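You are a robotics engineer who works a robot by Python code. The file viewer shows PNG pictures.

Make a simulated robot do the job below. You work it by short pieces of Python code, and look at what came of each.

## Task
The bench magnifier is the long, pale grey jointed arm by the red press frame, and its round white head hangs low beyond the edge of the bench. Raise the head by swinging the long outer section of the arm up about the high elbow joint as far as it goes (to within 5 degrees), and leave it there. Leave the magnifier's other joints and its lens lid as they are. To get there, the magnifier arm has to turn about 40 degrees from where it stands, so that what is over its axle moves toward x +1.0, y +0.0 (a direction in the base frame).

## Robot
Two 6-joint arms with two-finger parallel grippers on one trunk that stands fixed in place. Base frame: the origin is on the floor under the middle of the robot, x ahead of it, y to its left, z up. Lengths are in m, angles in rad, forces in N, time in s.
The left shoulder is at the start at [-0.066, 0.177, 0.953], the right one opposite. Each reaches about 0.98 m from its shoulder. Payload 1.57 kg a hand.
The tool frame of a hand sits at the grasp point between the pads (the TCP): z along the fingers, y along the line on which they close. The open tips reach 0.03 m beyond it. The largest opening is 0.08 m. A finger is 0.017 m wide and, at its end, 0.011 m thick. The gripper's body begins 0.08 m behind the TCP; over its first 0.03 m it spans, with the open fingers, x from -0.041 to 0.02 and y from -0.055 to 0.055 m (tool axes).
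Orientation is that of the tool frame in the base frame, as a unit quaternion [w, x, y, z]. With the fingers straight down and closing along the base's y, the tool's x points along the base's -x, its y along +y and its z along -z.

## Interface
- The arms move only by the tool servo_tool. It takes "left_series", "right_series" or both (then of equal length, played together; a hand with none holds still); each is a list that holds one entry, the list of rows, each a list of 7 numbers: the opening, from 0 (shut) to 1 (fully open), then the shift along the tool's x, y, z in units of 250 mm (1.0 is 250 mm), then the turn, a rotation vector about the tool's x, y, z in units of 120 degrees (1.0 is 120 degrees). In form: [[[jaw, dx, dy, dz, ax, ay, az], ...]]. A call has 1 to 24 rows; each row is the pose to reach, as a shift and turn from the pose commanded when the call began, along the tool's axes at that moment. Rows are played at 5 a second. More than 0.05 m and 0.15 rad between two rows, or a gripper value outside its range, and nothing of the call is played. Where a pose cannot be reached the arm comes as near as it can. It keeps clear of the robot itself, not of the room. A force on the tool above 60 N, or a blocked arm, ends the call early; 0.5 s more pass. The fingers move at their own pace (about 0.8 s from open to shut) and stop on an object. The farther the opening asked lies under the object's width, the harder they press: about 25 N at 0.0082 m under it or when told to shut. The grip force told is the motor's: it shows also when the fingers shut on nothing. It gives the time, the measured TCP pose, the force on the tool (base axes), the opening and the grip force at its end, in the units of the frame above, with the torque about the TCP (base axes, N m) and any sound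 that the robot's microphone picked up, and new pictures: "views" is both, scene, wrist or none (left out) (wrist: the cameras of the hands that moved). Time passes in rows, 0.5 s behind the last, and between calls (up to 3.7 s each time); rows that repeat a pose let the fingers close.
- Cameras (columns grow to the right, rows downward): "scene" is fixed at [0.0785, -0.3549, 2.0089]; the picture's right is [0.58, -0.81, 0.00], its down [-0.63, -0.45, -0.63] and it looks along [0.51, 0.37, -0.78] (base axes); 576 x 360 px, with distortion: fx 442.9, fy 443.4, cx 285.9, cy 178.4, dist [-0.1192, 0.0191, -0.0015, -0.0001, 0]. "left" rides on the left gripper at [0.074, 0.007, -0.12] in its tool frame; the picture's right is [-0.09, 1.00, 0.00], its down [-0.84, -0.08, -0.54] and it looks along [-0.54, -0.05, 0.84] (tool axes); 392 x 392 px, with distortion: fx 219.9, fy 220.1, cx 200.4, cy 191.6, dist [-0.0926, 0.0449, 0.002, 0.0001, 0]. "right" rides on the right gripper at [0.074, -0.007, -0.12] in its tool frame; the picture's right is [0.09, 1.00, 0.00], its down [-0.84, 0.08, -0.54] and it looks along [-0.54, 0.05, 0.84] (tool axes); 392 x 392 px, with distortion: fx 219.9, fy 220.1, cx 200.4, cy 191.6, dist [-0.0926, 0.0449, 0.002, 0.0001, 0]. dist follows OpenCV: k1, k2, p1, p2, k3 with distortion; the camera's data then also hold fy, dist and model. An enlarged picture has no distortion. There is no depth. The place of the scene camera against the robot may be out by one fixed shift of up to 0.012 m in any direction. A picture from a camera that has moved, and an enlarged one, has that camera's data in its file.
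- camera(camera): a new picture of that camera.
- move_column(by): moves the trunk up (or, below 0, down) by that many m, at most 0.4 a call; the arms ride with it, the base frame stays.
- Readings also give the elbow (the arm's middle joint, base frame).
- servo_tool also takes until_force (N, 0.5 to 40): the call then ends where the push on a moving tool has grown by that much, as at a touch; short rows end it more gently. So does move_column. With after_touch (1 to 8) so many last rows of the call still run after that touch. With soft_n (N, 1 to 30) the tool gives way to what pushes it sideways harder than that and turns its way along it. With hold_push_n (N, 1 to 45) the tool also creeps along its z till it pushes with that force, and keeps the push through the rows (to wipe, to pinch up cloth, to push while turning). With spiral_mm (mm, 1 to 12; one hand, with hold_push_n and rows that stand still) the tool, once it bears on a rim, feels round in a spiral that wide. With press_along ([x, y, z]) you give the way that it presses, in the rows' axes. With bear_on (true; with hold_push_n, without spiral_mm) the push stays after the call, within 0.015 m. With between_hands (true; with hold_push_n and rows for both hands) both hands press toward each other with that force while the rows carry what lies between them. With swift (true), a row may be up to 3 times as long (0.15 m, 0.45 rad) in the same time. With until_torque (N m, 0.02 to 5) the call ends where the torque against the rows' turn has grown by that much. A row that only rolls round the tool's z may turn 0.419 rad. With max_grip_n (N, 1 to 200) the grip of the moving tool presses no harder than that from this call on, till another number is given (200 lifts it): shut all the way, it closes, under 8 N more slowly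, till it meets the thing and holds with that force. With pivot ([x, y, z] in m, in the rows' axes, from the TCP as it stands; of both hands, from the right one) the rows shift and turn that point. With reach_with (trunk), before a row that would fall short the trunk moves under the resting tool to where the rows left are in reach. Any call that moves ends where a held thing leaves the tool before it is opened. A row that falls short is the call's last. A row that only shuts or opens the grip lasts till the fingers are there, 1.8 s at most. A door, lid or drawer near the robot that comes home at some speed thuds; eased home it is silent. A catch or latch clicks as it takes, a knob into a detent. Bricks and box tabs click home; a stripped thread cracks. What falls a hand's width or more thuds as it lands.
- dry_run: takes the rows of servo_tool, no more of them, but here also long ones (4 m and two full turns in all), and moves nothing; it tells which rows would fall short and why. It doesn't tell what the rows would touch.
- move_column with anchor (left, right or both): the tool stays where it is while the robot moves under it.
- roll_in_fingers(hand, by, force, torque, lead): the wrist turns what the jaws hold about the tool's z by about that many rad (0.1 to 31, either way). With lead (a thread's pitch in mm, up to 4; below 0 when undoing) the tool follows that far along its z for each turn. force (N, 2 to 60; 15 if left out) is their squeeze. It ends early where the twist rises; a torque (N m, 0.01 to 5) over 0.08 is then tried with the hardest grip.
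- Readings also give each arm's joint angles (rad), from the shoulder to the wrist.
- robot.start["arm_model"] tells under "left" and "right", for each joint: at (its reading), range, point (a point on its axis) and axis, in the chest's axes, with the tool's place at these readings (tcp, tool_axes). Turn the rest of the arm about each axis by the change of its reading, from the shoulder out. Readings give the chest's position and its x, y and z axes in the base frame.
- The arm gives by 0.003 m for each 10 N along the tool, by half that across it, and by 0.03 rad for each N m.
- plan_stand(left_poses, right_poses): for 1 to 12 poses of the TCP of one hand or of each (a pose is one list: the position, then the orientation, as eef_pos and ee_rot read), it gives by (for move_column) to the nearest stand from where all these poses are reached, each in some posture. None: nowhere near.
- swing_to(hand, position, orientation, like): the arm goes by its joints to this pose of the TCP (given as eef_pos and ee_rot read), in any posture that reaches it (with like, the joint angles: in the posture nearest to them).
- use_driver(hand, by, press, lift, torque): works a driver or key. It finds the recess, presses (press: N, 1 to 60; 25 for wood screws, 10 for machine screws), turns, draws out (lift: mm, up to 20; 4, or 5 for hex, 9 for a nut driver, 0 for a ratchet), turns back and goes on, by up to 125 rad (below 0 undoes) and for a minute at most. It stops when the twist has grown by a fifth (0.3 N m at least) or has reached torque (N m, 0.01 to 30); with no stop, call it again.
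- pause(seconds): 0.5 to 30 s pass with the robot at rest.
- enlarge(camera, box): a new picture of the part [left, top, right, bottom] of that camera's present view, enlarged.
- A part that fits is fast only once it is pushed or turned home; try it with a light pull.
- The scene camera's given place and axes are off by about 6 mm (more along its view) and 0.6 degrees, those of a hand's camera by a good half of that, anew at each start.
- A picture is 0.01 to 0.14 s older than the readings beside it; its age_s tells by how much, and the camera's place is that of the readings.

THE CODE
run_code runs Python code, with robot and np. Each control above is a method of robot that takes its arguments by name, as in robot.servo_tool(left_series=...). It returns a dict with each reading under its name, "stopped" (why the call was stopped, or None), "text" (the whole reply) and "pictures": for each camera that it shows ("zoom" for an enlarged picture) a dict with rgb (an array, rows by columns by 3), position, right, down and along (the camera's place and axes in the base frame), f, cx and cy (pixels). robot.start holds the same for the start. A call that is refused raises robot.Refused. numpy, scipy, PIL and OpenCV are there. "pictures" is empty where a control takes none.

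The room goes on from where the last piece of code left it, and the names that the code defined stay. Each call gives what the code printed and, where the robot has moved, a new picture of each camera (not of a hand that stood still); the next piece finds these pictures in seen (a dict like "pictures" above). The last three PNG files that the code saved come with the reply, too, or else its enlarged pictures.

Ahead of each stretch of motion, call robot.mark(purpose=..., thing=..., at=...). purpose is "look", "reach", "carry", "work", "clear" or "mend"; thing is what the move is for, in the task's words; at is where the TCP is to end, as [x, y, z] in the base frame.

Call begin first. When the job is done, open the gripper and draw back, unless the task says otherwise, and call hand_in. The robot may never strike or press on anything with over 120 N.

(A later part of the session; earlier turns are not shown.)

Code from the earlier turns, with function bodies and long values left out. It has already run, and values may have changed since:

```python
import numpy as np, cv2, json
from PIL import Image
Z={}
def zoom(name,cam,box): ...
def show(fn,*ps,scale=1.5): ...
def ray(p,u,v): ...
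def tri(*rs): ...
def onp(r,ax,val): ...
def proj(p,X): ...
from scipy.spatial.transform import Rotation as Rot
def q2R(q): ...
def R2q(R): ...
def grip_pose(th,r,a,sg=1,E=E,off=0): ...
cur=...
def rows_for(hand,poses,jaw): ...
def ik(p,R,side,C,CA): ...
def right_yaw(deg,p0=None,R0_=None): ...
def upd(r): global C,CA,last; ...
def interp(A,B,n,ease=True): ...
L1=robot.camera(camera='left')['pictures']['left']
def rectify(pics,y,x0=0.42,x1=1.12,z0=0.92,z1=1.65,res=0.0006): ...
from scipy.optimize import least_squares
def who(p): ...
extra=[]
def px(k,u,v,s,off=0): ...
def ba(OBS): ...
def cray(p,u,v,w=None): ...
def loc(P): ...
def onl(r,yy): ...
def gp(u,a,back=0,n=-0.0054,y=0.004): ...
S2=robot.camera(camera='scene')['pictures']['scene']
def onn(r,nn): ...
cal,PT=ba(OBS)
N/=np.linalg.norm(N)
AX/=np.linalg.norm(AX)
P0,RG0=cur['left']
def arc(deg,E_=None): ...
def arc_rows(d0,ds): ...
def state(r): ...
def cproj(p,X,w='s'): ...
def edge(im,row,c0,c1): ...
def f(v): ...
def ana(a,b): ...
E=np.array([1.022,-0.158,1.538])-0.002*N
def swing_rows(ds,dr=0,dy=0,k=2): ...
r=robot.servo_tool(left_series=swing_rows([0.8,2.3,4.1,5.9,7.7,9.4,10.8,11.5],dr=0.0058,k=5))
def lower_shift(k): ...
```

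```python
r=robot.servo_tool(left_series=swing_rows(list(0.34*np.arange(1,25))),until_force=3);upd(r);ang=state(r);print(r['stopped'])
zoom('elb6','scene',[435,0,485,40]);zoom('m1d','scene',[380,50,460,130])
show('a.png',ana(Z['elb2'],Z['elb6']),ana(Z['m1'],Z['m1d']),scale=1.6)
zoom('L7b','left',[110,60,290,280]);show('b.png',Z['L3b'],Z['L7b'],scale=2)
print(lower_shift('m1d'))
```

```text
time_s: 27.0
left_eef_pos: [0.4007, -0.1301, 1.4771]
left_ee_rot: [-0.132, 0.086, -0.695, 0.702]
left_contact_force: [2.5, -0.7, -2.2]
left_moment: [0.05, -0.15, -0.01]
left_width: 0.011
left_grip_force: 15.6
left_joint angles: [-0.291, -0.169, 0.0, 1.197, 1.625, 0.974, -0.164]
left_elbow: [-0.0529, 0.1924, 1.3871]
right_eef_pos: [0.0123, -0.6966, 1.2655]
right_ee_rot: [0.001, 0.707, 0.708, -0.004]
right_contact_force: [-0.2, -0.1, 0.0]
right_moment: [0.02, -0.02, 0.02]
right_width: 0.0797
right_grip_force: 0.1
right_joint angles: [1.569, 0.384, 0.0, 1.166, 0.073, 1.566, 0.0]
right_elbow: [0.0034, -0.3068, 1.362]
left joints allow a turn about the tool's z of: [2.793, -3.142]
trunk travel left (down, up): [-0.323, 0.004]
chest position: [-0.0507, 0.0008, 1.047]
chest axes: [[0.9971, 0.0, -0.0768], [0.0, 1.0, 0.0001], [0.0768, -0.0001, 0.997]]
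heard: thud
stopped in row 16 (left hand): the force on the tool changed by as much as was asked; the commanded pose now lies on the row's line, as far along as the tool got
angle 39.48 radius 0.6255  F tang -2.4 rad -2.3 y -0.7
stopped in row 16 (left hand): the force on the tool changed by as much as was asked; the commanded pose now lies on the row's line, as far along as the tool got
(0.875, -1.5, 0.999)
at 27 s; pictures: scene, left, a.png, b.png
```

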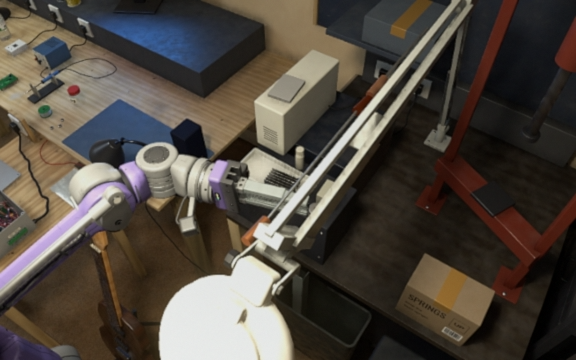

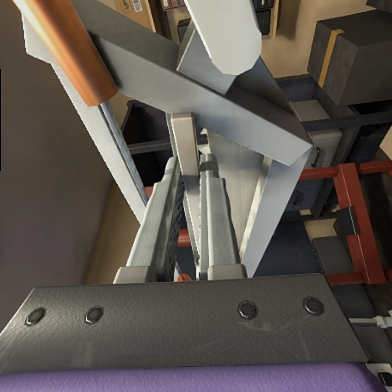

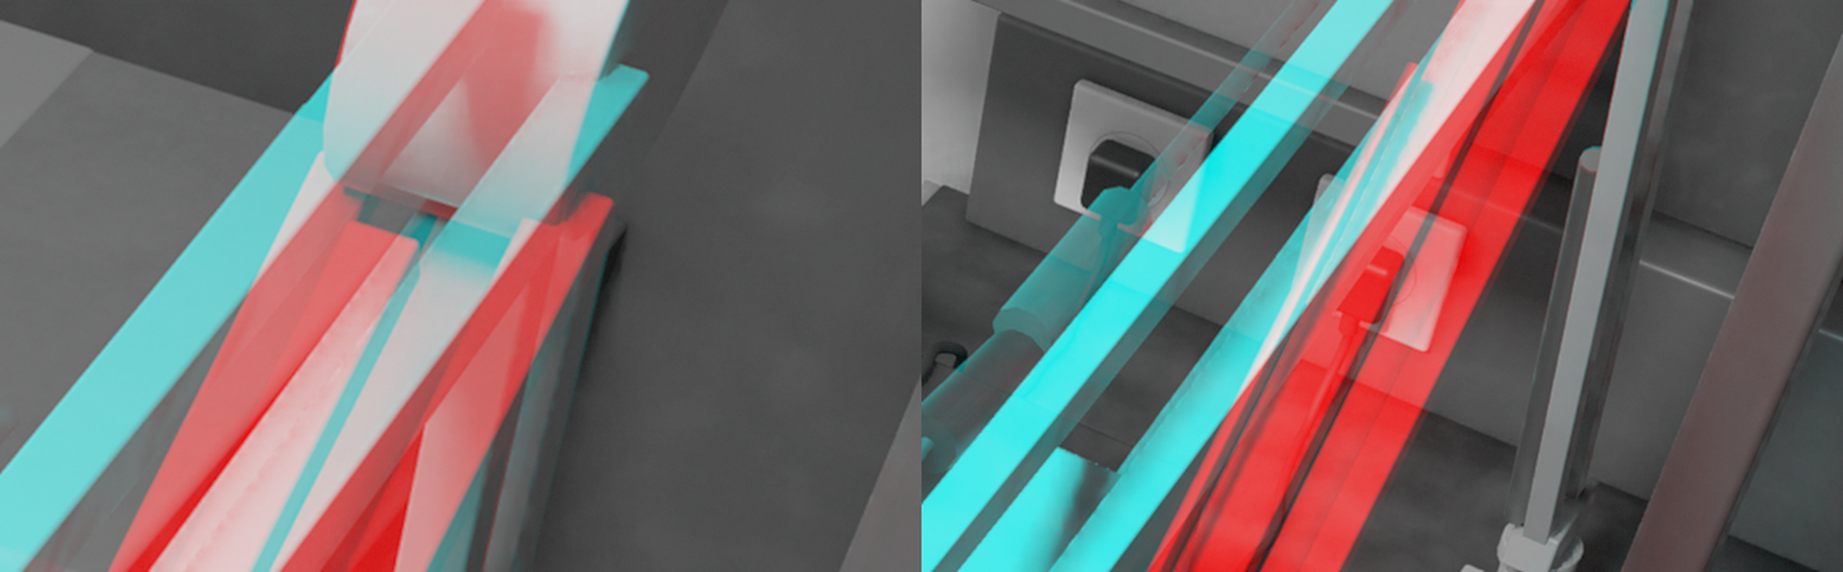

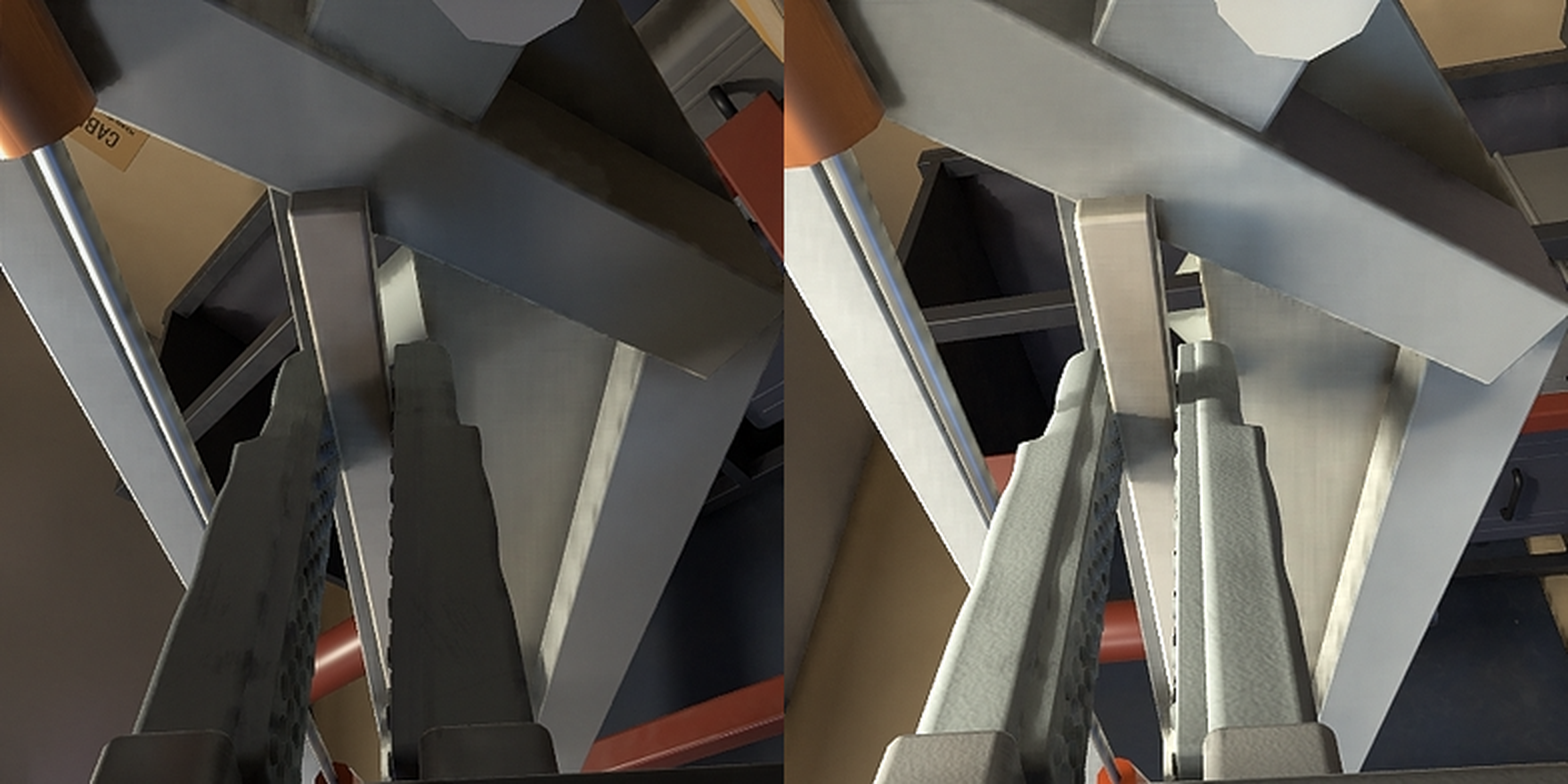

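```python
zoom('end0','scene',[150,200,350,360])
p,R=cur['left'];out=p-0.13*R[:,2]
robot.mark(purpose='clear',thing='long outer section of the magnifier arm',at=list(map(float,out)))
r=robot.servo_tool(left_series=[[[0.3,0,0,0,0,0,0]]]);upd(r)
zoom('L8b','left',[110,60,290,280]);show('b.png',Z['L7b'],Z['L8b'],scale=2)
zoom('end1','scene',[150,200,350,360]);show('a.png',Z['end1'],ana(Z['end0'],Z['end1']),scale=1.6)
back=[[0.3,0,0,-d/0.25,0,0,0] for d in (0.01,0.028,0.052,0.08,0.105,0.122,0.13)]
print(robot.dry_run(left_series=[back])['text'])
```

```text
time_s: 27.8
left_eef_pos: [0.4003, -0.1309, 1.4759]
left_ee_rot: [-0.124, 0.09, -0.696, 0.701]
left_contact_force: [0.3, 0.0, -0.6]
left_mean force: [0.89, 0.01, -0.53]
left_moment: [-0.01, -0.01, -0.02]
left_width: 0.0241
left_grip_force: 0.1
left_joint angles: [-0.291, -0.171, 0.0, 1.196, 1.616, 0.977, -0.143]
left_elbow: [-0.0529, 0.1924, 1.3871]
right_eef_pos: [0.0118, -0.6965, 1.2656]
right_ee_rot: [0.001, 0.707, 0.708, -0.003]
right_contact_force: [0.4, -0.3, 1.3]
right_mean force: [0.03, 0.18, -0.2]
right_moment: [0.0, -0.01, 0.0]
right_width: 0.0797
right_grip_force: 0.1
right_joint angles: [1.569, 0.384, 0.0, 1.166, 0.073, 1.566, 0.0]
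right_elbow: [0.0034, -0.3068, 1.362]
left joints allow a turn about the tool's z of: [2.793, -3.142]
trunk travel left (down, up): [-0.323, 0.004]
chest position: [-0.0511, 0.0009, 1.047]
chest axes: [[0.9971, 0.0, -0.0763], [0.0, 1.0, 0.0], [0.0763, 0.0, 0.9971]]
every row is in reach
at 28 s; pictures: scene, left, b.png, a.png
```

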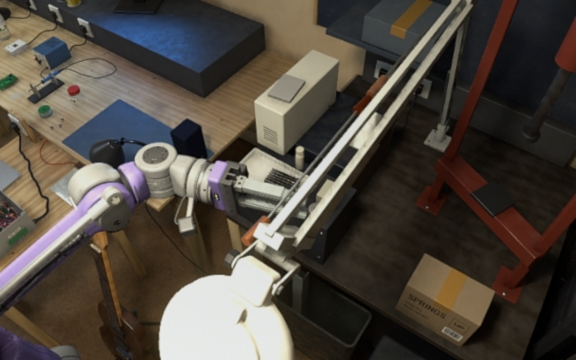

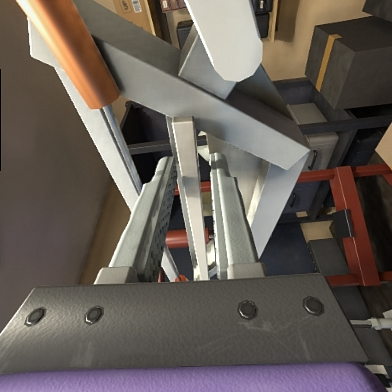

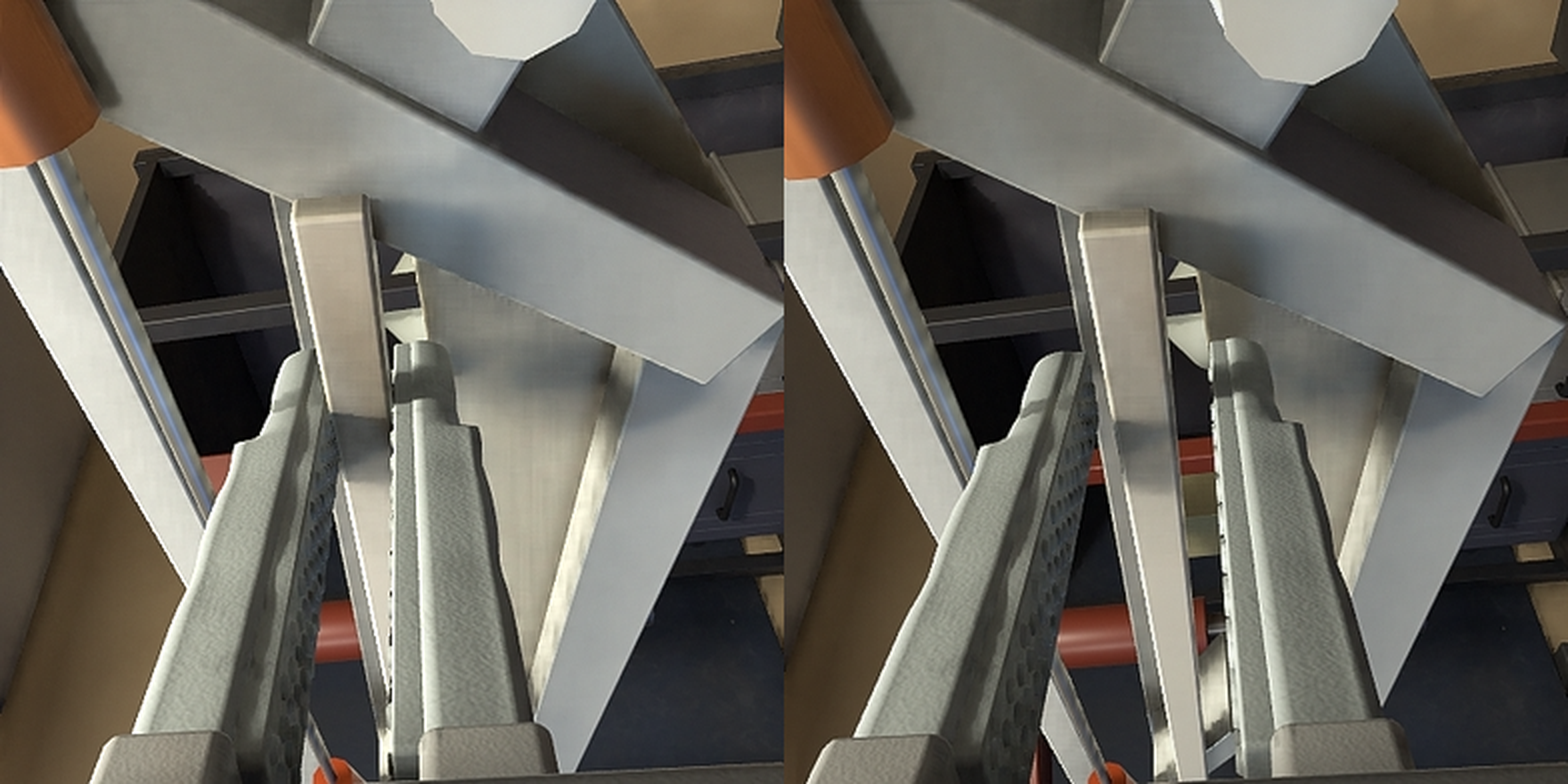

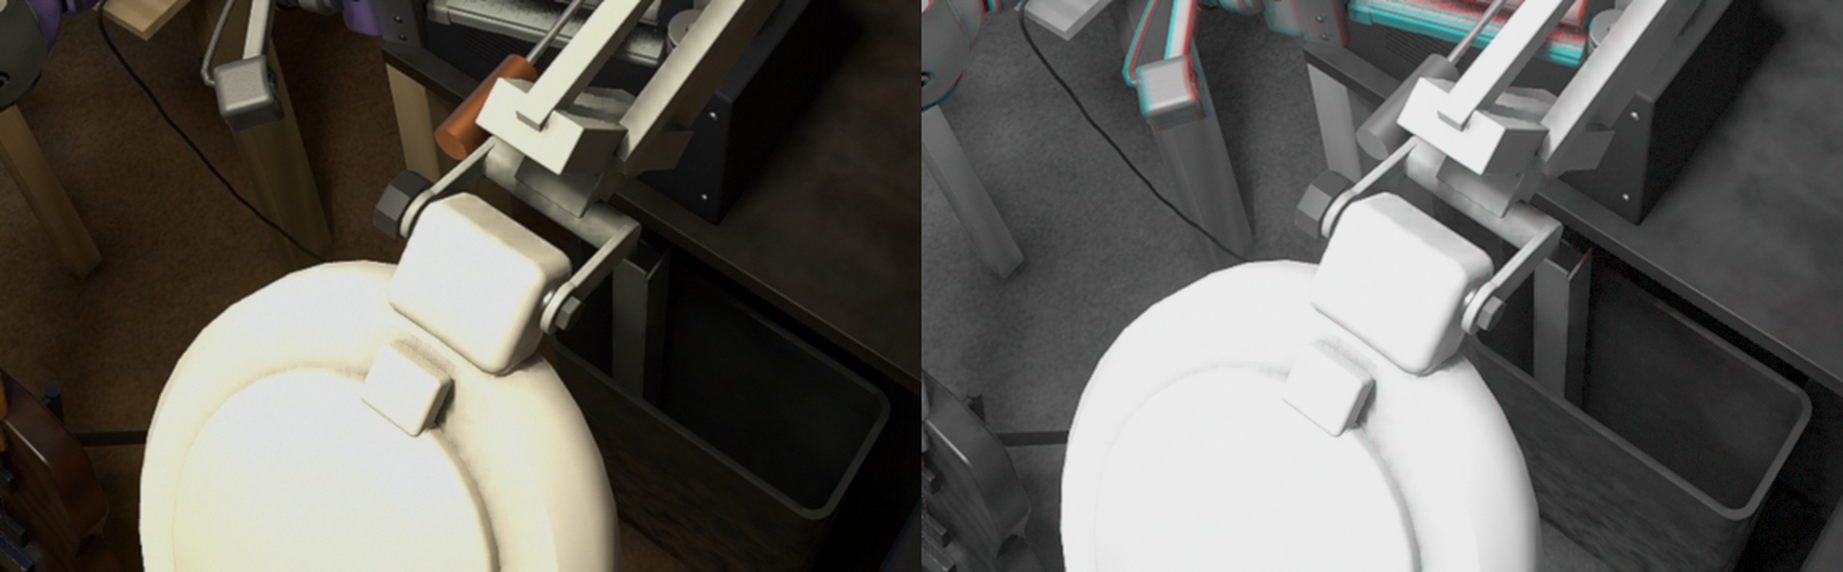

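```python
back=[[j,0,0,-d/0.25,0,0,0] for j,d in zip((0.3,0.3,0.3,0.3,1,1,1),(0.01,0.028,0.052,0.08,0.105,0.122,0.13))]
r=robot.servo_tool(left_series=[back]);upd(r)
zoom('end2','scene',[150,200,350,360]);zoom('m1e','scene',[380,50,460,130]);print('lower section shift px',lower_shift('m1e'))
S9=robot.camera(camera='scene')['pictures']['scene']
Ec=np.array([1.022,-0.158,1.538])
def turned(P,deg): return Ec+[0.002,0,0.001]+Rot.from_rotvec(AX*np.radians(deg)).apply(P-Ec)
for k,(u,v) in {'bolt':(570,315),'block':(497,79)}.items():
    o=np.array(px('end2',u,v,1.6)[1:]);s=least_squares(lambda a:cproj(Z['end2'],turned(PT[k],a[0]))-o,[40]);print(k,s.x,s.fun)
lid=tri(cray(*px('s2h',697,514,2.5)),cray(*px('rh1',323,292,2)))[0];lid2=tri(cray(*px('s2h',694,543,2.5)),cray(*px('rh1',328,256,2)))[0]
im=cv2.resize(Z['end2']['rgb'],None,fx=2,fy=2)
for P in (PT['bolt'],PT['block'],lid,lid2):
    c=cproj(Z['end2'],turned(P,39.6))*2;cv2.circle(im,(int(c[0]),int(c[1])),5,(255,0,0),2)
Image.fromarray(im).save('a.png');show('b.png',ana(Z['end0'],Z['end2']),scale=2);show('c.png',ana(S2,S9),scale=2.5)
```

```text
time_s: 29.6
left_eef_pos: [0.3598, -0.0074, 1.4735]
left_ee_rot: [-0.125, 0.09, -0.697, 0.701]
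left_contact_force: [0.0, 0.0, -0.8]
left_moment: [0.02, 0.01, 0.03]
left_width: 0.0801
left_grip_force: 0.2
left_joint angles: [0.091, -0.319, 0.0, 1.171, 1.607, 1.356, -0.127]
left_elbow: [-0.1027, 0.1674, 1.3765]
right_eef_pos: [0.0122, -0.6975, 1.2651]
right_ee_rot: [0.001, 0.707, 0.708, -0.003]
right_contact_force: [0.2, 0.0, 0.1]
right_moment: [-0.01, 0.0, -0.01]
right_width: 0.0797
right_grip_force: 0.1
right_joint angles: [1.569, 0.384, 0.0, 1.166, 0.073, 1.566, 0.0]
right_elbow: [0.0034, -0.3068, 1.362]
left joints allow a turn about the tool's z of: [2.793, -3.142]
trunk travel left (down, up): [-0.323, 0.004]
chest position: [-0.0528, -0.0006, 1.047]
chest axes: [[0.9971, 0.0, -0.0762], [0.0, 1.0, 0.0], [0.0762, 0.0, 0.9971]]
lower section shift px (0.875, -1.5, 0.999)
bolt [37.87478031] [ 6.42072086 -1.37758484]
block [38.69885946] [ 4.84215254 -0.55192207]
at 30 s; pictures: scene, left, a.png, b.png, c.png
```

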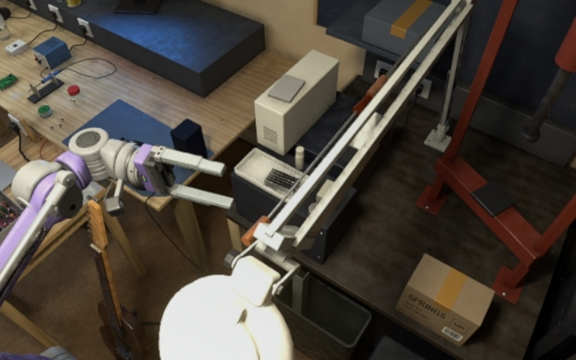

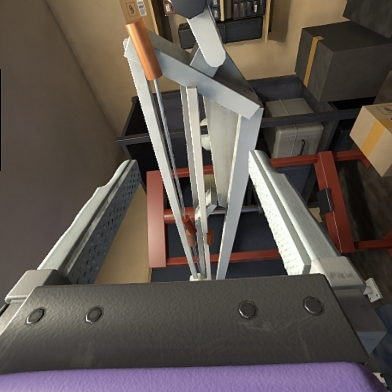

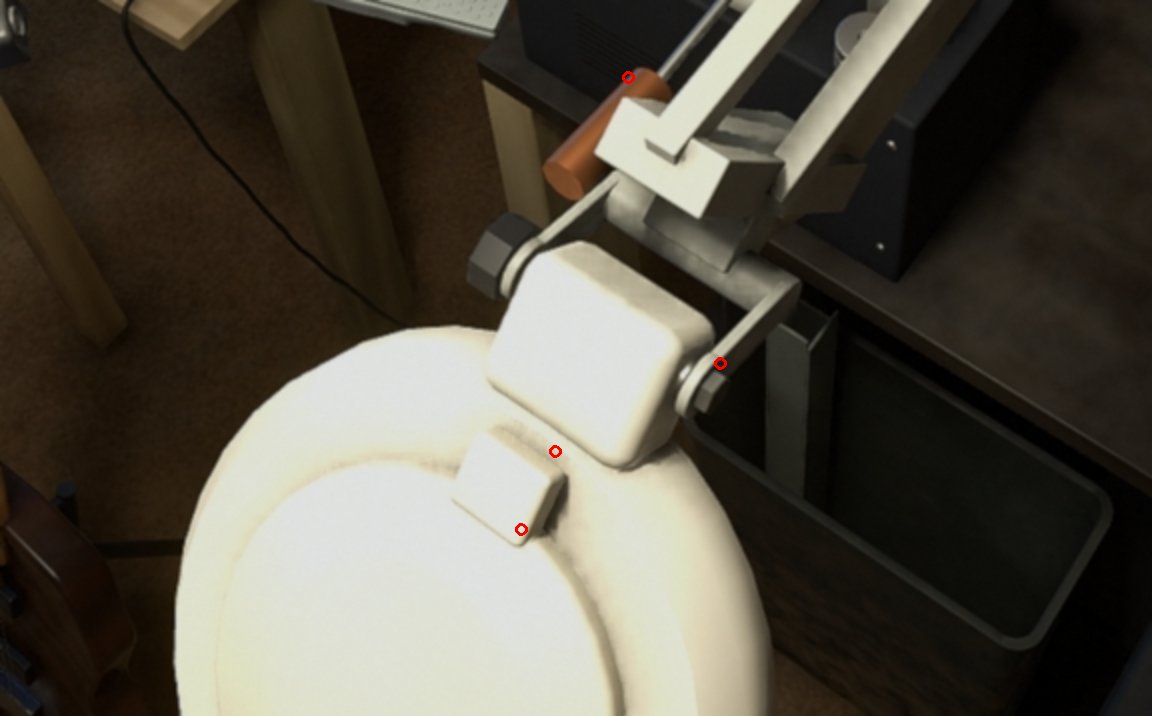

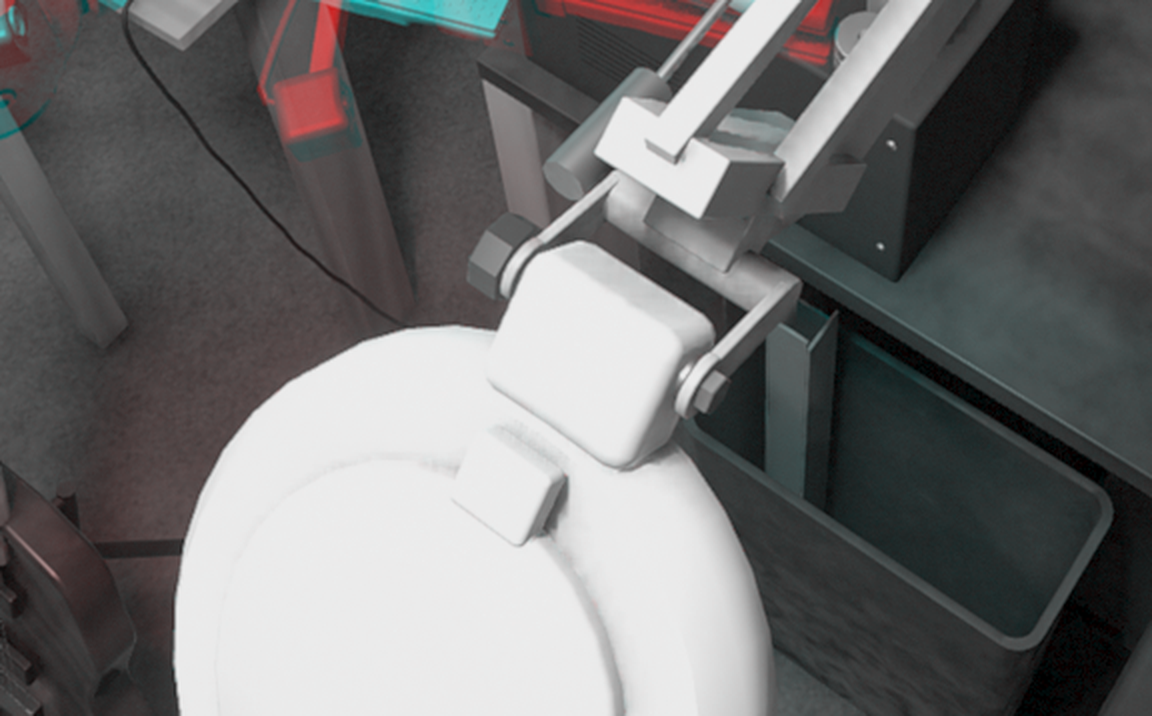

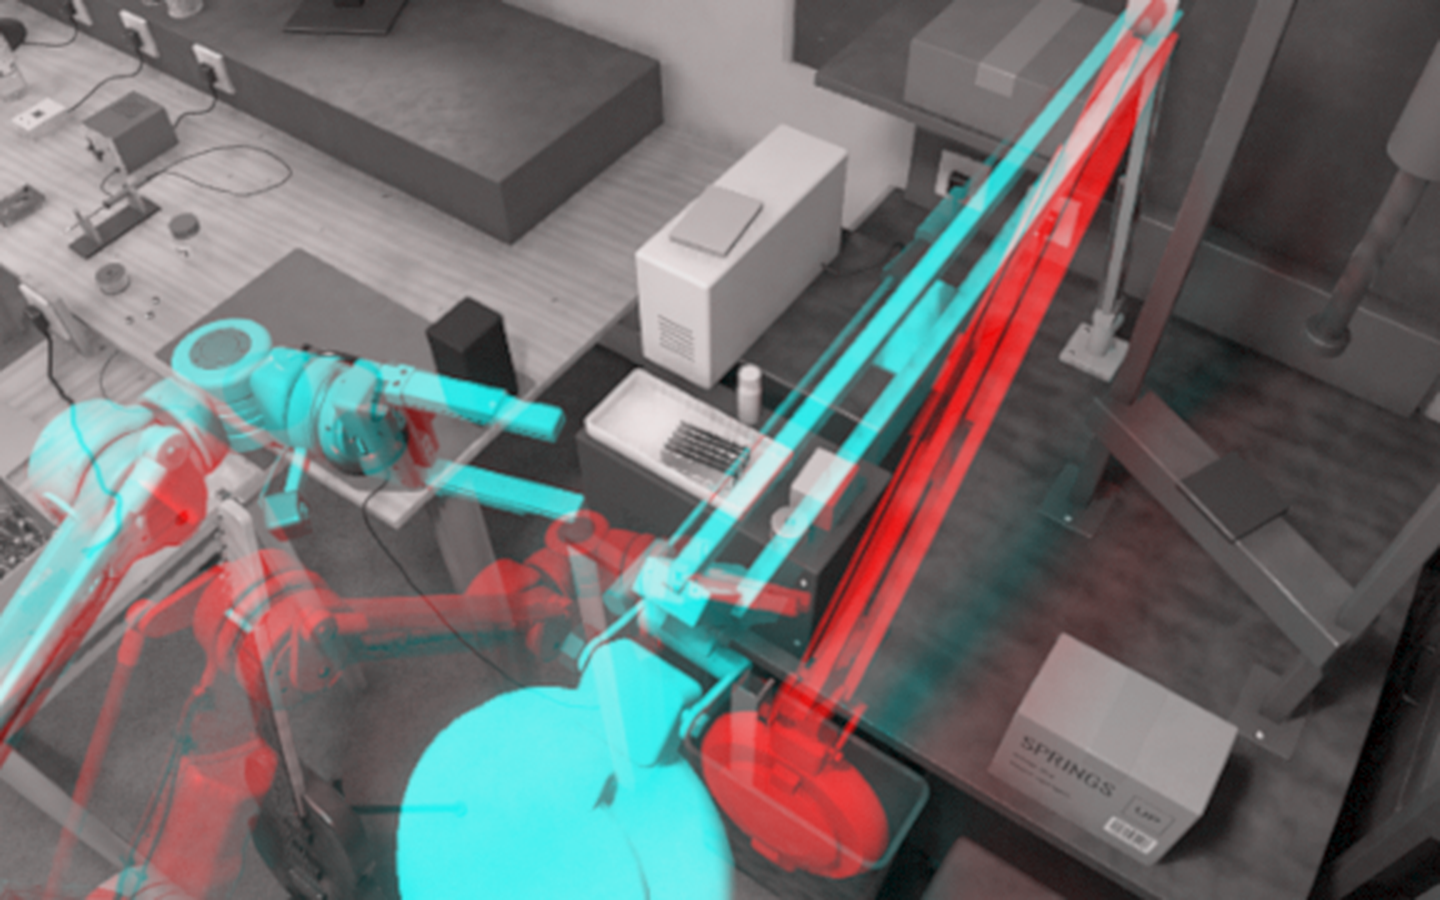

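```python
L9=robot.camera(camera='left')['pictures']['left'];extra.append(('l',L9))
zoom('L9a','left',[120,20,280,180]);zoom('L9b','left',[130,150,270,290])
Image.fromarray(rectify([L9,Z['L9a'],Z['L9b']],-0.135,x0=0.25,x1=1.1,z0=1.33,z1=1.63,res=0.0005)).save('a.png')
Image.fromarray(rectify([L1]+[Z[k] for k in('L1a','L1b','L1c')],-0.135,x0=0.45,x1=1.1,z0=1.0,z1=1.6,res=0.0007)).save('b.png')
```

```text
at 30 s; pictures: a.png, b.png
```

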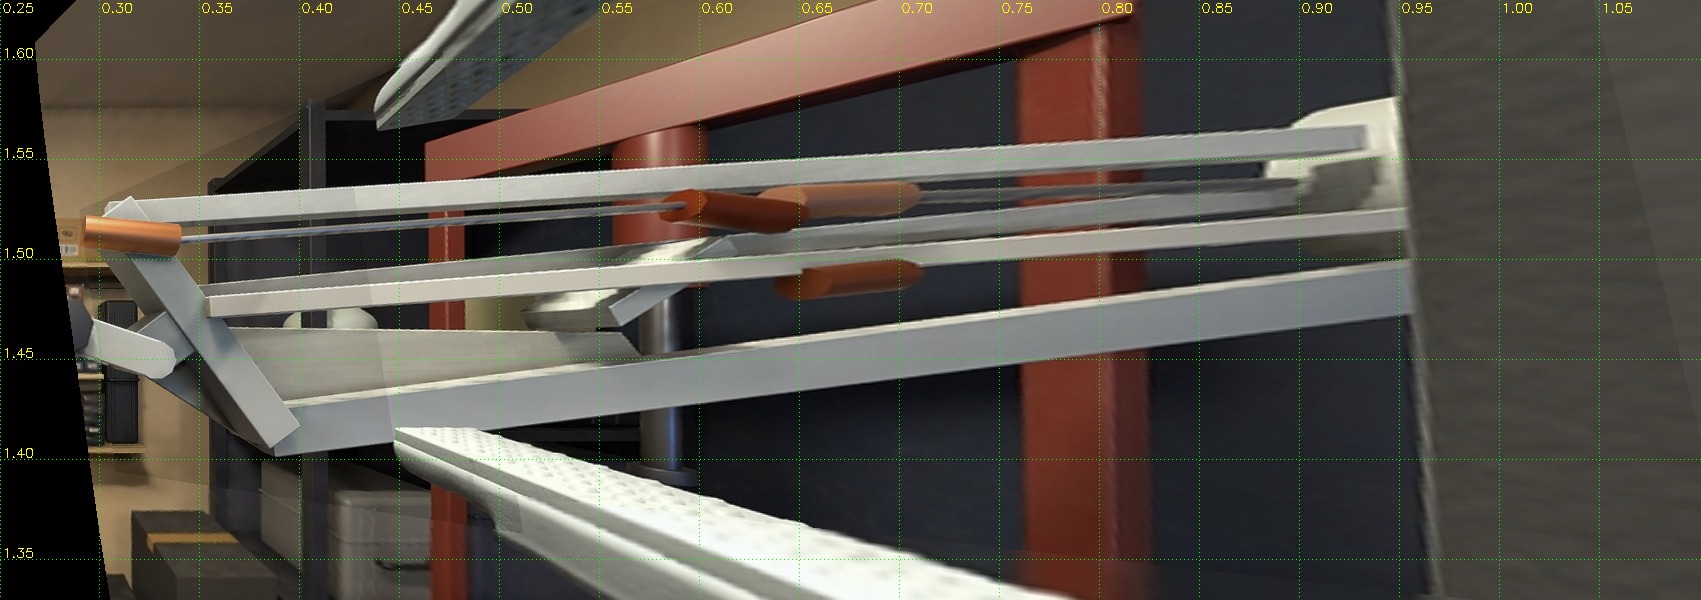

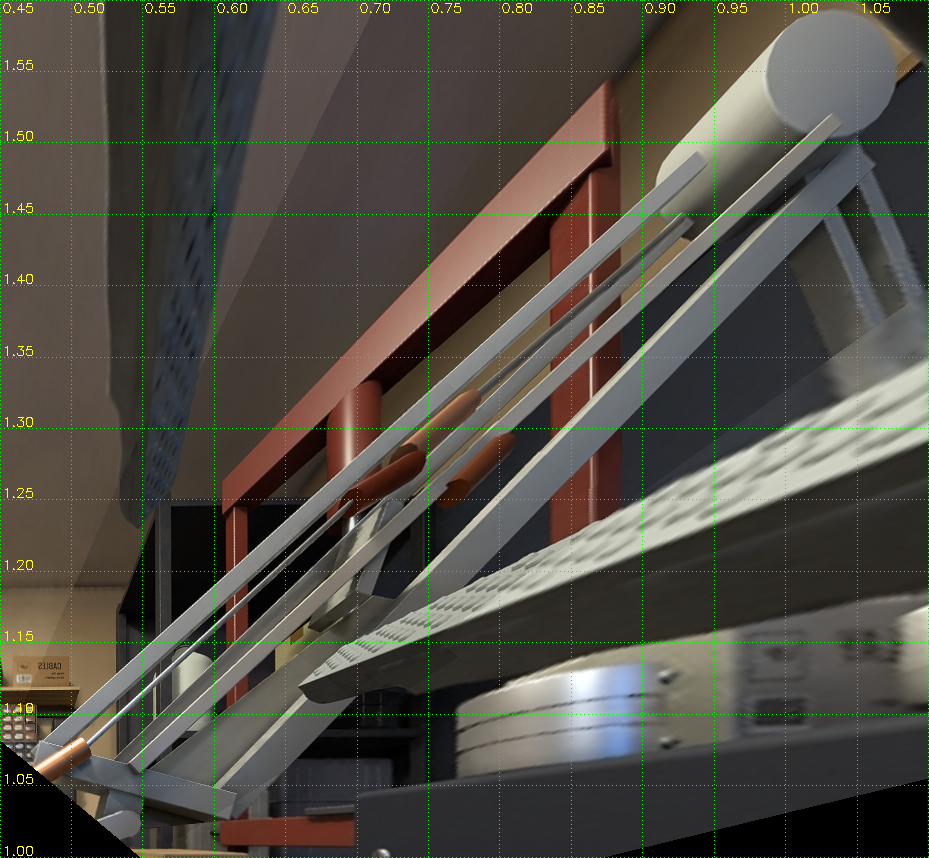

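Request:
hand_in()

```text
Handed in.
```

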